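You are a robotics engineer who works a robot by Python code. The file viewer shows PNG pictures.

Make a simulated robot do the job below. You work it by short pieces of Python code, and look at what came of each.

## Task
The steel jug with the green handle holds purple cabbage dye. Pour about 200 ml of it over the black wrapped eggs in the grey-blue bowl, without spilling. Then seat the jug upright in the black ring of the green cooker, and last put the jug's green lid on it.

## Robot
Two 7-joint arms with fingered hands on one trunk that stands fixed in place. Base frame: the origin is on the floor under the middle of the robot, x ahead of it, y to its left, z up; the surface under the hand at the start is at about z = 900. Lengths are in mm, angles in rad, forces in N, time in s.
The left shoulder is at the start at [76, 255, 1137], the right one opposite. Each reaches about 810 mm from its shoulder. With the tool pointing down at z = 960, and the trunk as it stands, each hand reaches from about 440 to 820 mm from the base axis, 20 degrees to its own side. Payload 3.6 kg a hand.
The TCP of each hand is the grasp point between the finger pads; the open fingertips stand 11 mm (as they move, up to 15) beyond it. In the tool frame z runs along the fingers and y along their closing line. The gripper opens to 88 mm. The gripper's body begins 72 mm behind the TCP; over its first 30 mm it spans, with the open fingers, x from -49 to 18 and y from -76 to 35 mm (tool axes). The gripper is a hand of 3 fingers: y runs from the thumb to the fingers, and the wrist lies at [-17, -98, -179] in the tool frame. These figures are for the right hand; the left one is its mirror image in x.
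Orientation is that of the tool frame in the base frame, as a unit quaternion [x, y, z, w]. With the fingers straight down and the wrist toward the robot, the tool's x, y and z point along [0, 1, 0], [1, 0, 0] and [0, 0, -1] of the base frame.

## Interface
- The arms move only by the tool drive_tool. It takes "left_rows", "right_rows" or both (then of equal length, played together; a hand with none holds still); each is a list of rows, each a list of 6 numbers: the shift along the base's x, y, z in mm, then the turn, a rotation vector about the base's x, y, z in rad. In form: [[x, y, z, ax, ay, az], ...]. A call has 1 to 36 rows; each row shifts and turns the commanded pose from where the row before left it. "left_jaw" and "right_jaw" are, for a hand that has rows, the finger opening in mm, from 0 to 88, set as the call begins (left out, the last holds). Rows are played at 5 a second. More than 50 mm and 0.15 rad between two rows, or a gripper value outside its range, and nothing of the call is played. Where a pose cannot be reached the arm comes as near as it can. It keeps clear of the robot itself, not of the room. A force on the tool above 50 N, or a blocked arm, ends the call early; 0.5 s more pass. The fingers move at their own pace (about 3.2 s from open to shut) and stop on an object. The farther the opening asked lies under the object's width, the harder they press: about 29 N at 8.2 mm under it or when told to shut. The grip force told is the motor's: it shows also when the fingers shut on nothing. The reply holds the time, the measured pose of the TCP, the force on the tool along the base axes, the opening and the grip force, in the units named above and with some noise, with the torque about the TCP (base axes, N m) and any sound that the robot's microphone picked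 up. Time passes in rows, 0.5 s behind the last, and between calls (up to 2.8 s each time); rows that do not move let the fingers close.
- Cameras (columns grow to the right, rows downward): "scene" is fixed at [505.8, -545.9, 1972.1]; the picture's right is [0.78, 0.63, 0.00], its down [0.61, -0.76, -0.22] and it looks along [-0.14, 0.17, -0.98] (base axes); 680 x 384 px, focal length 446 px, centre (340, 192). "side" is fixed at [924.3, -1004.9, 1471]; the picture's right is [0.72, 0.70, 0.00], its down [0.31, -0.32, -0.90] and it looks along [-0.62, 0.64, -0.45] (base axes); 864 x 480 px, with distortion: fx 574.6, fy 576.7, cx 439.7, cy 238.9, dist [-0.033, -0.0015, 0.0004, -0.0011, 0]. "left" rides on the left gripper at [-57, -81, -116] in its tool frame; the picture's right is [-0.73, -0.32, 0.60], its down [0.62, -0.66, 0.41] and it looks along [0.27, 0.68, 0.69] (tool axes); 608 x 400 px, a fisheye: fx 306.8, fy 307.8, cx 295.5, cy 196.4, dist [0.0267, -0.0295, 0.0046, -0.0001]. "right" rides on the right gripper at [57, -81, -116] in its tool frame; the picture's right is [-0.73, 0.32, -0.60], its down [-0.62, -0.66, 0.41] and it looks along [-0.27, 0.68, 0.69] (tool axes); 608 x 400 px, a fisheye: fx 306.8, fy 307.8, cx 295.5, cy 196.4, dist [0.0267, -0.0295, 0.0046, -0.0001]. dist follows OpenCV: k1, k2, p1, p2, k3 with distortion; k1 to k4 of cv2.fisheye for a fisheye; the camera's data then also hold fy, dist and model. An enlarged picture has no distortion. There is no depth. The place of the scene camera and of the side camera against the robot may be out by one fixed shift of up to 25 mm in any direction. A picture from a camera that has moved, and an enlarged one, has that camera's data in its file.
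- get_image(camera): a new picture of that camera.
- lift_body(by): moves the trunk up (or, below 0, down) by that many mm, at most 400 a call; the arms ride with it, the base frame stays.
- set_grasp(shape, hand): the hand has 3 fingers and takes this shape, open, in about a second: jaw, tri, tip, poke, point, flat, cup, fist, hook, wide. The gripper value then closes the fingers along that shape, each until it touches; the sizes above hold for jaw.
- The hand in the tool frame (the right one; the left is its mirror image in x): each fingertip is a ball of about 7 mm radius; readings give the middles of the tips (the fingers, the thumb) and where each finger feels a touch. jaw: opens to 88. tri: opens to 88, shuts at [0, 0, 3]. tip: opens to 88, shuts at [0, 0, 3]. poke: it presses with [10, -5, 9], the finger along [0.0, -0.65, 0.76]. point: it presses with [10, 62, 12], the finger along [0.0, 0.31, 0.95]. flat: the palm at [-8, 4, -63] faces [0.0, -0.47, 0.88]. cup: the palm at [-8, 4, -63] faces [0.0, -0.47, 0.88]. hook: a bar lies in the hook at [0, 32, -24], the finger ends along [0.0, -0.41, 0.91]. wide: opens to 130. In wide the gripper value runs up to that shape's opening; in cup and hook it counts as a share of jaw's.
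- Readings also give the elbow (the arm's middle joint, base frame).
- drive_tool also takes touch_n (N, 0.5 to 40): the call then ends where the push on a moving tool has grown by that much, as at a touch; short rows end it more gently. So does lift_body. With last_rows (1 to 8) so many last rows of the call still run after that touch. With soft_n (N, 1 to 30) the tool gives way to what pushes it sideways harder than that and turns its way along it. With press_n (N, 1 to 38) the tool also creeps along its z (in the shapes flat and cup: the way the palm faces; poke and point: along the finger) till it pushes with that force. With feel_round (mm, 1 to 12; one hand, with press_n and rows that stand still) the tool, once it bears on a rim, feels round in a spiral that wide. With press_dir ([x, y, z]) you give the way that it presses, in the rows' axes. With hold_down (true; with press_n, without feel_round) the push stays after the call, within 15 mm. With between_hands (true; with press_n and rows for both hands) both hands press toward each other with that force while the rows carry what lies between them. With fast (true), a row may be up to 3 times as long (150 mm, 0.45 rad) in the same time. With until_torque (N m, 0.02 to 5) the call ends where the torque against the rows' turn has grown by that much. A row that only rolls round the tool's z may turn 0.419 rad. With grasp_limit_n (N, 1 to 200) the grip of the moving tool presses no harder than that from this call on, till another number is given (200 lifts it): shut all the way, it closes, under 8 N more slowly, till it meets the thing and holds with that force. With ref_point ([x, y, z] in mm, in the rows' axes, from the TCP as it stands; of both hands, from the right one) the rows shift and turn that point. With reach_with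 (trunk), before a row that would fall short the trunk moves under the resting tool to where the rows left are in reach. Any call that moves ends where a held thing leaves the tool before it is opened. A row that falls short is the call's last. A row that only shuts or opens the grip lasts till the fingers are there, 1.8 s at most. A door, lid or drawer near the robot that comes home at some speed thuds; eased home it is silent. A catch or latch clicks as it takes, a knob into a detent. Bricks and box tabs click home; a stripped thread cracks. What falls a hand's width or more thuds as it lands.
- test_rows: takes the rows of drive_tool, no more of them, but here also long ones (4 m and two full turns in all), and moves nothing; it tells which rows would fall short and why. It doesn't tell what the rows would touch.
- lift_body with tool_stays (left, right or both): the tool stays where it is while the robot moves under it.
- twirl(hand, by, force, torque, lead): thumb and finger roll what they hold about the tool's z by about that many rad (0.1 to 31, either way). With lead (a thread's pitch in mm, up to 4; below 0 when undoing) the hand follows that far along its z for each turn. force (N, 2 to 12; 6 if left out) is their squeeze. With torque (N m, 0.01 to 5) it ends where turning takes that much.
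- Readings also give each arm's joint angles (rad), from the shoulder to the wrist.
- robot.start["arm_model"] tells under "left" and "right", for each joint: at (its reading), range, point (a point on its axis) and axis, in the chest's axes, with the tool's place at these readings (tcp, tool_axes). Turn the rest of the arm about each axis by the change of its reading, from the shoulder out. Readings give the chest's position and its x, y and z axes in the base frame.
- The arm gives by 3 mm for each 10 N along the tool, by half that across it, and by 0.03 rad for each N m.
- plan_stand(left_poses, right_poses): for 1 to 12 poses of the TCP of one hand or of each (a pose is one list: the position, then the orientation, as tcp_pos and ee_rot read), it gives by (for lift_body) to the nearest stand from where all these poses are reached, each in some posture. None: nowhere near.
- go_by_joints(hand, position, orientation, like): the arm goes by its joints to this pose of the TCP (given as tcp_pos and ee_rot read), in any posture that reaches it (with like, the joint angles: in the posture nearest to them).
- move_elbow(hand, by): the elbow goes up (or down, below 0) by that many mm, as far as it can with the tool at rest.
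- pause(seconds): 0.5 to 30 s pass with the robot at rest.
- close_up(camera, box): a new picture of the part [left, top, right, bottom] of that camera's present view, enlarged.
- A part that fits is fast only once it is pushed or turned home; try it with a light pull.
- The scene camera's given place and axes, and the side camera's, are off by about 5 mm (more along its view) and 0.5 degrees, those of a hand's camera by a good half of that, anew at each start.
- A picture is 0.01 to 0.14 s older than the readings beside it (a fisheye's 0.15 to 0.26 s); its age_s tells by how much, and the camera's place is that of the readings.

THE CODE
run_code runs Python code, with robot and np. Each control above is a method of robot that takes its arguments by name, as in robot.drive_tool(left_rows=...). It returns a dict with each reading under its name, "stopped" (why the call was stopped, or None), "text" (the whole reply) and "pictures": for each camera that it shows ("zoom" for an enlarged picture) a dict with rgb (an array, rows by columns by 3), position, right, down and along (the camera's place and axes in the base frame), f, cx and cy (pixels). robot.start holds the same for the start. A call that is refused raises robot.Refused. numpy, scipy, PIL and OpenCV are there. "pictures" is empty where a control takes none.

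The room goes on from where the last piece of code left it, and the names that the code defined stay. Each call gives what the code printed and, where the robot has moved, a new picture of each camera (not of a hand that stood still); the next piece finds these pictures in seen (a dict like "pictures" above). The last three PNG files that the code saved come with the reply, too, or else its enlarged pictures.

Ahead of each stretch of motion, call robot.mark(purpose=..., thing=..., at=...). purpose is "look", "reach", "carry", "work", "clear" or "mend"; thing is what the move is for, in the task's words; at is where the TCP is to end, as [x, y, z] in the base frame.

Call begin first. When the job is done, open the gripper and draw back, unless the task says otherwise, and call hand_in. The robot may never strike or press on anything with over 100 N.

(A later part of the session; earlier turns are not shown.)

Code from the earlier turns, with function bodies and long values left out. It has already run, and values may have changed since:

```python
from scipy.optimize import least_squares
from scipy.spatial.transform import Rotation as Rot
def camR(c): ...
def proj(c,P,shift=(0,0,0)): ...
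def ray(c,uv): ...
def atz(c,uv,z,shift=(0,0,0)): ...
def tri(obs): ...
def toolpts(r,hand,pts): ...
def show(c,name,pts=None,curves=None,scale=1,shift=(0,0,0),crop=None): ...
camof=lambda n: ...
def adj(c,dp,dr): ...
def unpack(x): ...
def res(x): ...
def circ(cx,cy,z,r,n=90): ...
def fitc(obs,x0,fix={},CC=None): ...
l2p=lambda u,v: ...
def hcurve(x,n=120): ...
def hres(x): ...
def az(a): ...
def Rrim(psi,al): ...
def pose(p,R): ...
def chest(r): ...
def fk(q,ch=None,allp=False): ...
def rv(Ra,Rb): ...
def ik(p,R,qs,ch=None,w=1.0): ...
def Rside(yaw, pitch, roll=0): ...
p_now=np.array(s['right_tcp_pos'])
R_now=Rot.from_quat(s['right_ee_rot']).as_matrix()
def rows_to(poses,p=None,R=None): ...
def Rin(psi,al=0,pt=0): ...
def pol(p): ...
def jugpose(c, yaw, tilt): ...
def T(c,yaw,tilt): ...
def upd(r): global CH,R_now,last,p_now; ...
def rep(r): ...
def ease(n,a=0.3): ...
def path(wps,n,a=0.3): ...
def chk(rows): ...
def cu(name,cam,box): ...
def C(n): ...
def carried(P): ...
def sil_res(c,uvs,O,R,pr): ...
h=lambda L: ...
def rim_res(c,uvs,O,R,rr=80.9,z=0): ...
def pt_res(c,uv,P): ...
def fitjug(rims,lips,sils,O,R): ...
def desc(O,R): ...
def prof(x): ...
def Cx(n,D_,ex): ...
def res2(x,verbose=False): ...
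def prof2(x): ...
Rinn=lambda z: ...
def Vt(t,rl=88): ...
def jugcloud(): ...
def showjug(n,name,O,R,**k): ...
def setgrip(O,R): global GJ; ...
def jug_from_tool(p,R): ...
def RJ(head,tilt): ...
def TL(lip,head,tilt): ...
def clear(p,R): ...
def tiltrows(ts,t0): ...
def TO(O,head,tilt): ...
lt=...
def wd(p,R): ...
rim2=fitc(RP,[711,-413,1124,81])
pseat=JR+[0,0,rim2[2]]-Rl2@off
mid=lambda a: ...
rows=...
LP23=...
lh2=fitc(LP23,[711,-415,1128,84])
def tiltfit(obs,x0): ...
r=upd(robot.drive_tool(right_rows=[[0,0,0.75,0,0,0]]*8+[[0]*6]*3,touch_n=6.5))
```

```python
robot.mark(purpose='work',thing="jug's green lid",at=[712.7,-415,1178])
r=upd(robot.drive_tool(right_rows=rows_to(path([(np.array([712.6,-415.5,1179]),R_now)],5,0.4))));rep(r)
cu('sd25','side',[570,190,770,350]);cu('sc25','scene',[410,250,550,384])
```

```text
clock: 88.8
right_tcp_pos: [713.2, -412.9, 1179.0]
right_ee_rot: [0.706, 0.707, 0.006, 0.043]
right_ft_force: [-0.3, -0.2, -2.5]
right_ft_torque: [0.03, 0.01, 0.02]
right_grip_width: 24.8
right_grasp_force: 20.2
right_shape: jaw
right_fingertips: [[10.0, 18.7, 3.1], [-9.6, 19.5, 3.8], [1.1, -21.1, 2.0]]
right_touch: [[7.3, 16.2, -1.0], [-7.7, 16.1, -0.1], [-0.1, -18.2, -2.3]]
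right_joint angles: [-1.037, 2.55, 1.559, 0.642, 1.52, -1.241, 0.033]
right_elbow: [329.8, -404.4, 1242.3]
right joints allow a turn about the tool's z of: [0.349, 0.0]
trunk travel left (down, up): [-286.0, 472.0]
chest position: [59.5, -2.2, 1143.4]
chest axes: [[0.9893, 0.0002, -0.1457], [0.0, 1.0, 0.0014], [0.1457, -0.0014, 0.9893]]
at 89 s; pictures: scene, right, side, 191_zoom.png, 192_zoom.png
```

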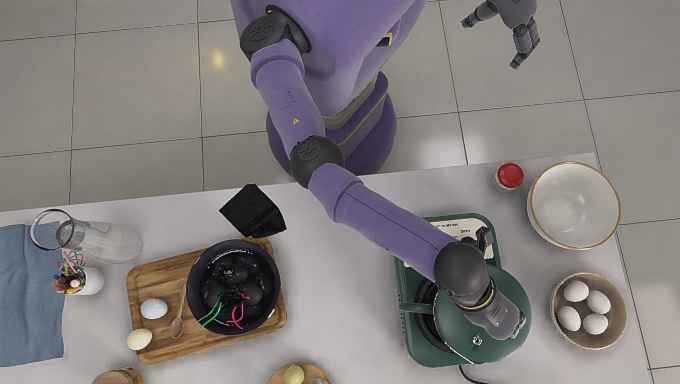

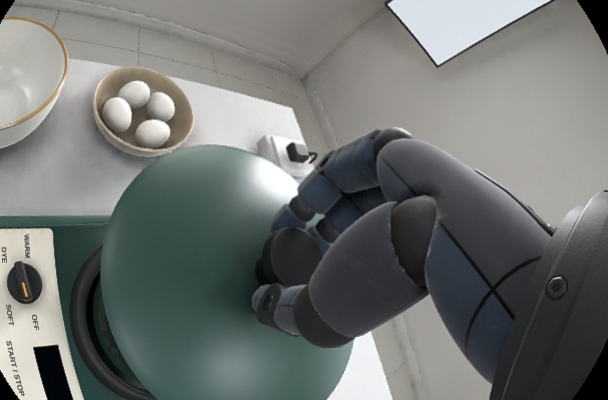

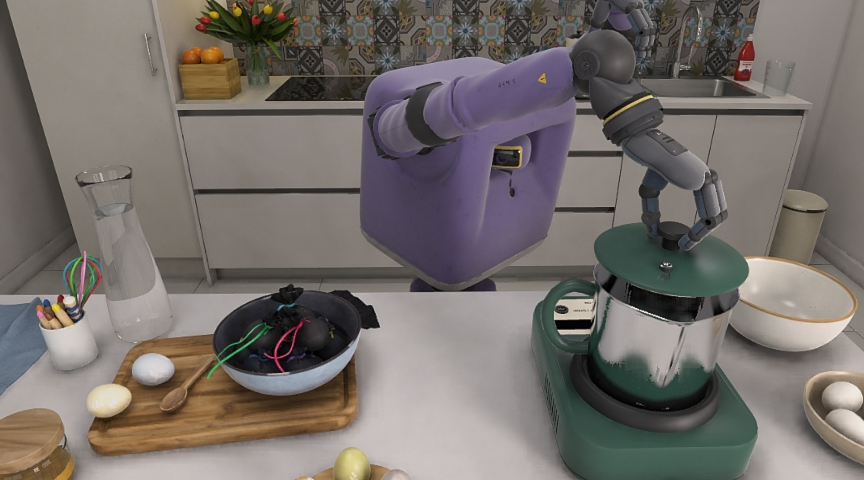

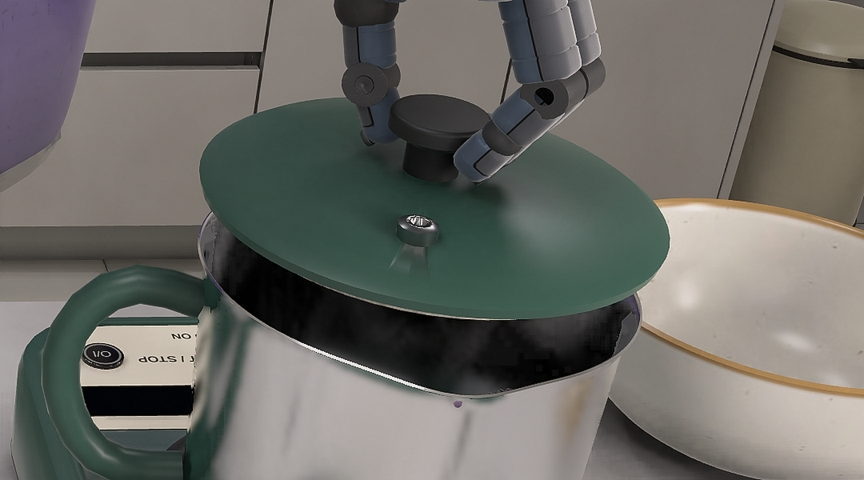

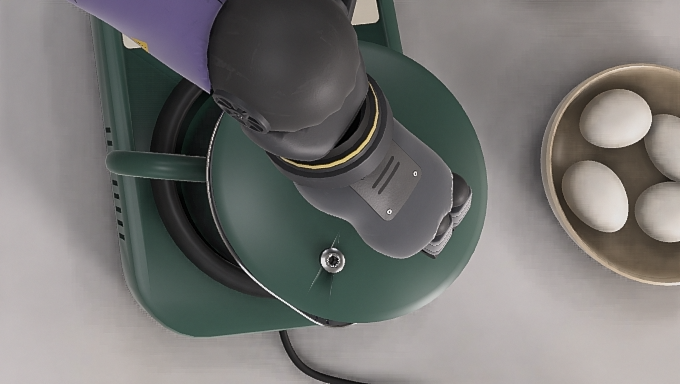

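```python
LP25={'sd25':[(199,170),(235,122),(315,98),(605,163),(650,199),(670,241),(480,310),(335,282)],'sc25':[(211,175),(226,240),(274,297),(354,322),(434,294),(474,241),(487,180),(459,100),(404,55)]}
f=lambda x:np.concatenate([rim_res(C(n),u,x[:3],Rot.from_rotvec([x[3]/100,x[4]/100,0]).as_matrix(),84.2) for n,u in LP25.items()])
o=least_squares(f,np.r_[712,-413,1155,0.1,0.1],diff_step=1e-3);print(o.x[:3],np.degrees(o.x[3:]/100),o.fun.round(1))
rim4=fitc({'sd25':[(198,243),(229,299),(292,340),(641,316),(612,357)],'sc25':[(206,175),(250,276)]},rim2,fix={2:rim2[2],3:rim2[3]})
tw=-np.clip(o.x[3:]/100,-0.025,0.025)*0.8
dxy=np.clip(rim4[:2]-o.x[:2]+[0,0.9]-np.cross(np.r_[tw,0],[0,0,-28])[:2],-2.5,2.5);print(dxy,tw.round(3).tolist())
robot.mark(purpose='work',thing="jug's green lid",at=[713,-414.5,1150])
rows=[[float(dxy[0]/4),float(dxy[1]/4),dz,float(tw[0]/4),float(tw[1]/4),0] for dz in(-3,-4.5,-4.5,-3.5)]+[[0,0,-2.5,0,0,0]]+[[0,0,-1.5,0,0,0]]*6+[[0,0,-1.0,0,0,0]]*7+[[0]*6]*2
r=upd(robot.drive_tool(right_rows=rows,touch_n=12));rep(r)
cu('sd26','side',[570,200,770,360]);cu('sc26','scene',[410,250,550,384])
```

```text
[ 710.8 -412.9 1154.3] [0.6 0.7] [-0.8 -0.9  0.5 -0.1  0.1  0.4 -0.6 -0.1 -0.5  0.6  1.2 -0.1 -1.2 -1.3  0.6  0.9 -0.7]
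[ 712.3 -414.8 1123.2   80.6] res [-0.5 -0.1  0.2  0.5 -1.1 -0.1  0.9]
[ 1.2 -0.8] [-0.008, -0.009]
clock: 92.9
right_tcp_pos: [711.9, -414.1, 1150.0]
right_ee_rot: [0.706, 0.706, 0.006, 0.051]
right_ft_force: [1.4, -0.6, 9.0]
right_mean force: [1.37, -0.81, 8.7]
right_ft_torque: [0.05, 0.16, -0.05]
right_grip_width: 24.6
right_grasp_force: 20.6
right_shape: jaw
right_fingertips: [[10.1, 17.5, 2.8], [-10.4, 18.1, 3.1], [-0.4, -20.0, 1.8]]
right_touch: [[6.9, 15.9, -2.6], [-7.7, 16.4, -1.1], [0.0, -19.3, 1.0]]
right_joint angles: [-1.047, 2.473, 1.456, 0.794, 1.553, -1.15, 0.115]
right_elbow: [318.1, -426.3, 1235.7]
right joints allow a turn about the tool's z of: [0.524, -0.175]
trunk travel left (down, up): [-286.0, 472.0]
chest position: [58.7, -0.9, 1143.2]
chest axes: [[0.9895, 0.0002, -0.1449], [-0.0001, 1.0, 0.0009], [0.1449, -0.0009, 0.9895]]
heard: snap
at 93 s; pictures: scene, right, side, 195_zoom.png, 196_zoom.png
```

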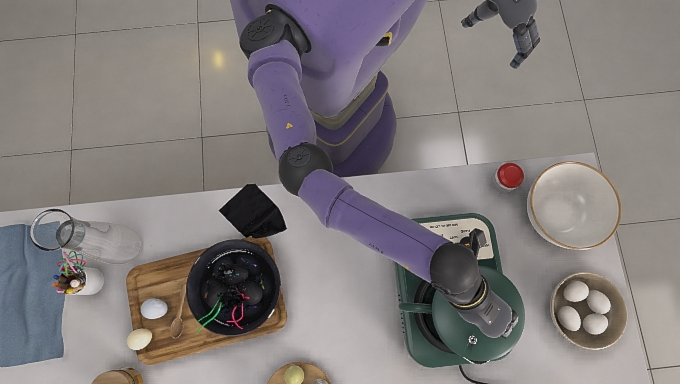

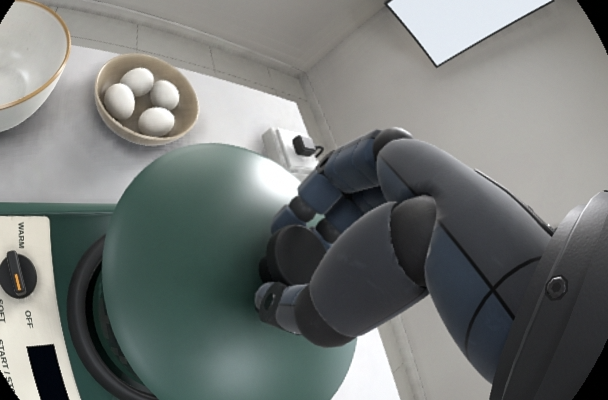

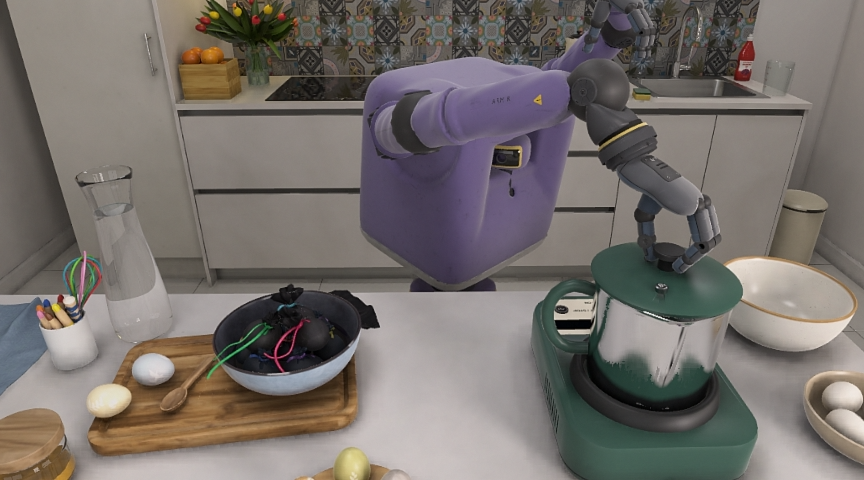

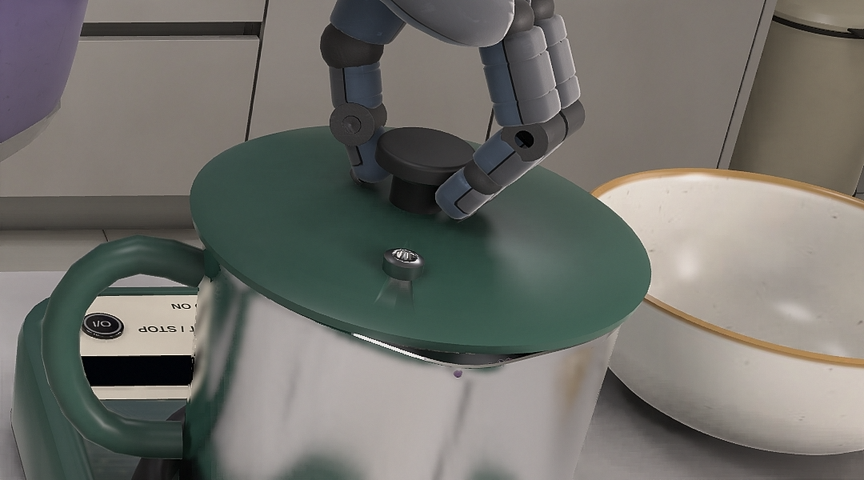

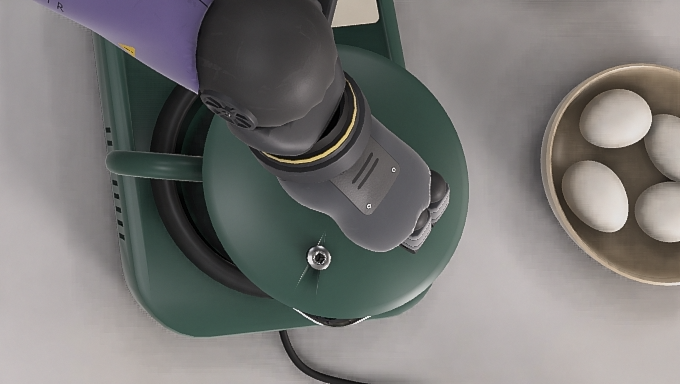

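```python
pe=np.array([520,-440,1270.])
def retreat(): return rows_to(path([(p_now+[-3,0,26],R_now),(p_now+[-45,-4,58],R_now),(pe,R_now)],14,0.3))
t=robot.test_rows(right_rows=retreat())['text'];print(t,chk(retreat()))
if t.startswith('every'):
    robot.mark(purpose='clear',thing="jug's green lid",at=pe.tolist())
    r=upd(robot.drive_tool(right_rows=[[0.3,-0.2,2.8,0,0,0]]));print(r['right_tcp_pos'],r['right_ft_force'],[l for l in r['text'].split('\n') if 'heard' in l])
    if 'pop' not in r['text']:
        r=upd(robot.drive_tool(right_rows=[[0,0,0,0,0,0],[0,0,0.8,0,0,0],[0,0,1.2,0,0,0],[0,0,1.2,0,0,0]],right_jaw=66));print(r['right_tcp_pos'],r['right_ft_force'],r['right_grip_width'],[l for l in r['text'].split('\n') if 'heard' in l])
        if 'pop' not in r['text'] and r['right_grip_width']>48:
            r=upd(robot.drive_tool(right_rows=retreat()))
    rep(r)
    cu('sd27','side',[530,220,780,450]);cu('sc27','scene',[385,205,535,380]);cu('sd28','side',[70,260,420,470])
```

```text
every row is in reach
right fingertips at the last pose, as now bent (base frame): [[539.0, -431.0, 1262.0], [539.0, -451.0, 1263.0], [501.0, -441.0, 1261.0]] (14, np.float64(27.3), np.float64(0.0))
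[712.1, -414.3, 1150.1] [0.5, 0.2, 4.7] []
[712.8, -414.4, 1150.2] [-0.5, 0.3, 0.0] 67.0 []
clock: 100.0
right_tcp_pos: [519.4, -442.4, 1271.4]
right_ee_rot: [0.706, 0.707, 0.004, 0.05]
right_ft_force: [0.9, -0.2, -0.4]
right_ft_torque: [0.0, 0.04, 0.0]
right_grip_width: 67.0
right_grasp_force: 0.1
right_shape: jaw
right_fingertips: [[9.8, 41.5, 2.7], [-10.3, 40.8, 3.4], [-0.1, -40.1, 3.3]]
right_joint angles: [-0.609, 2.046, 1.464, 1.452, 1.569, -1.571, 0.312]
right_elbow: [193.3, -518.8, 1260.6]
right joints allow a turn about the tool's z of: [1.745, -1.222]
trunk travel left (down, up): [-285.0, 472.0]
chest position: [59.8, -2.7, 1142.6]
chest axes: [[0.9894, 0.0002, -0.1453], [0.0, 1.0, 0.0016], [0.1453, -0.0016, 0.9894]]
at 100 s; pictures: scene, right, side, 202_zoom.png, 203_zoom.png, 204_zoom.png
```

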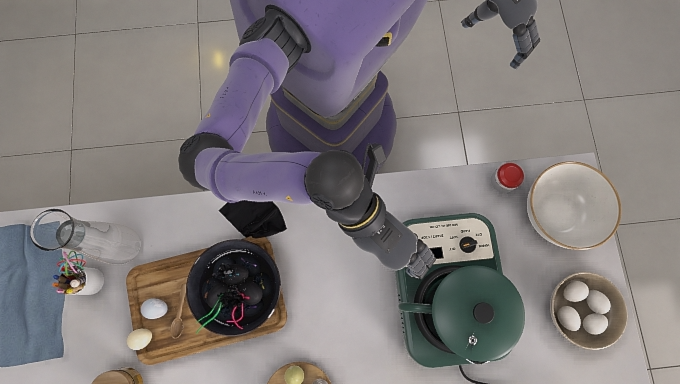

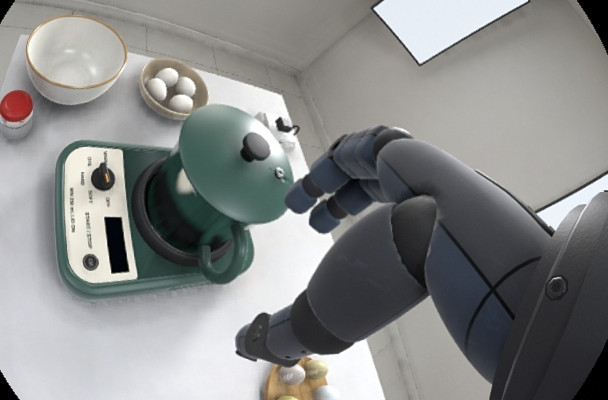

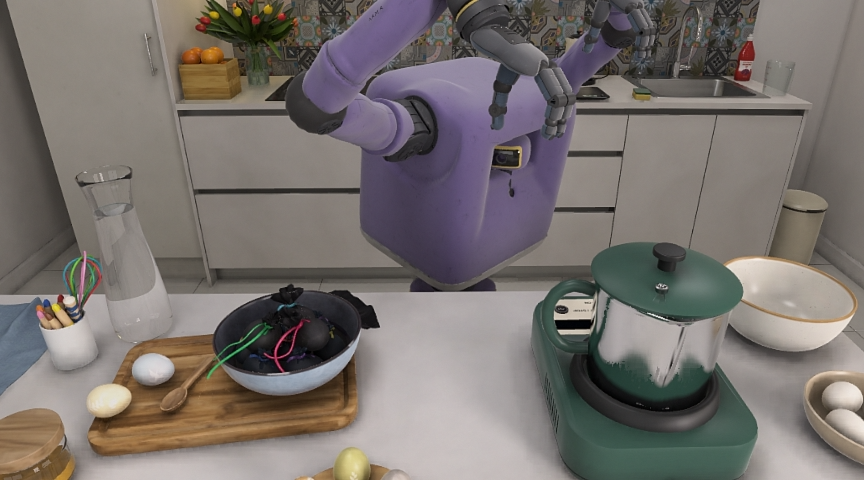

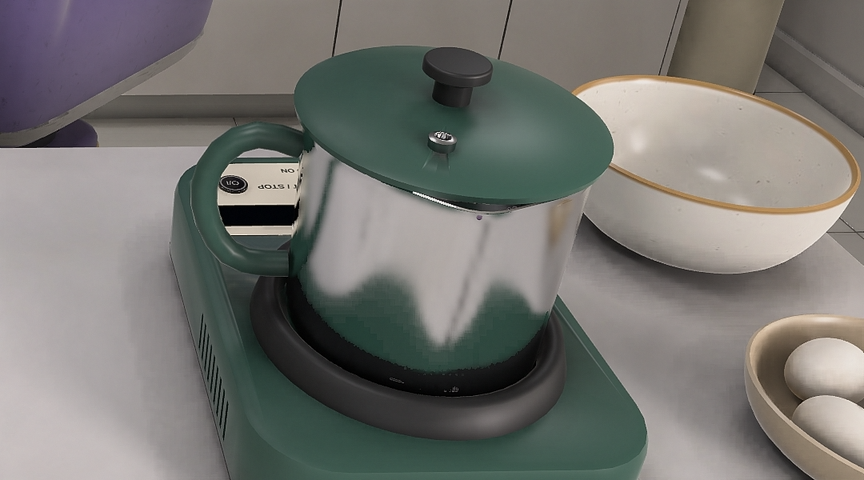

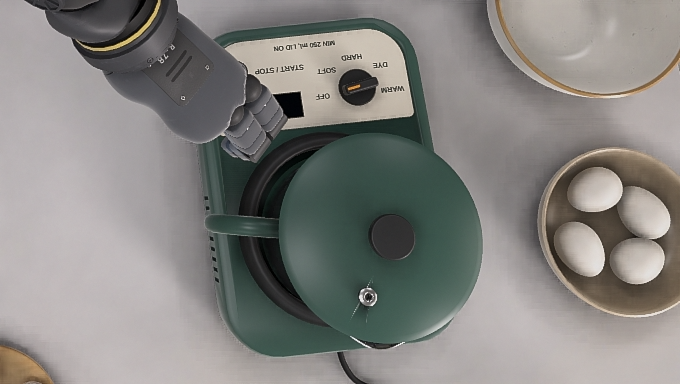

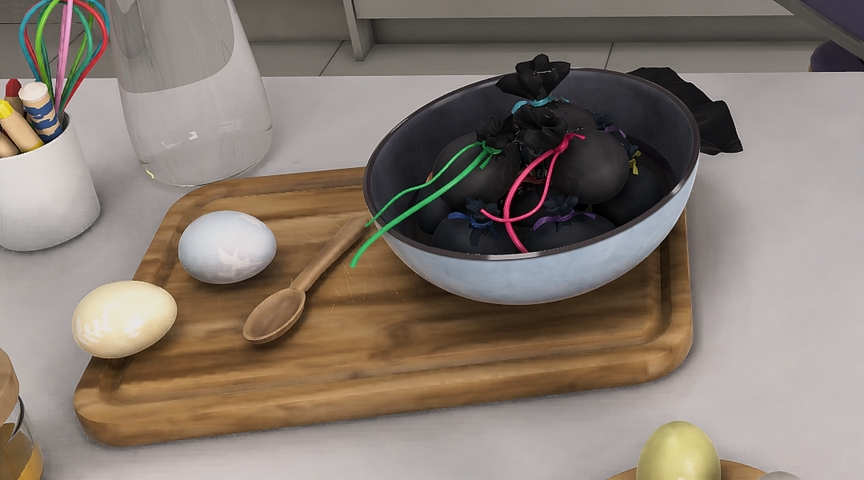

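Request:
hand_in()

```text
Handed in.
```

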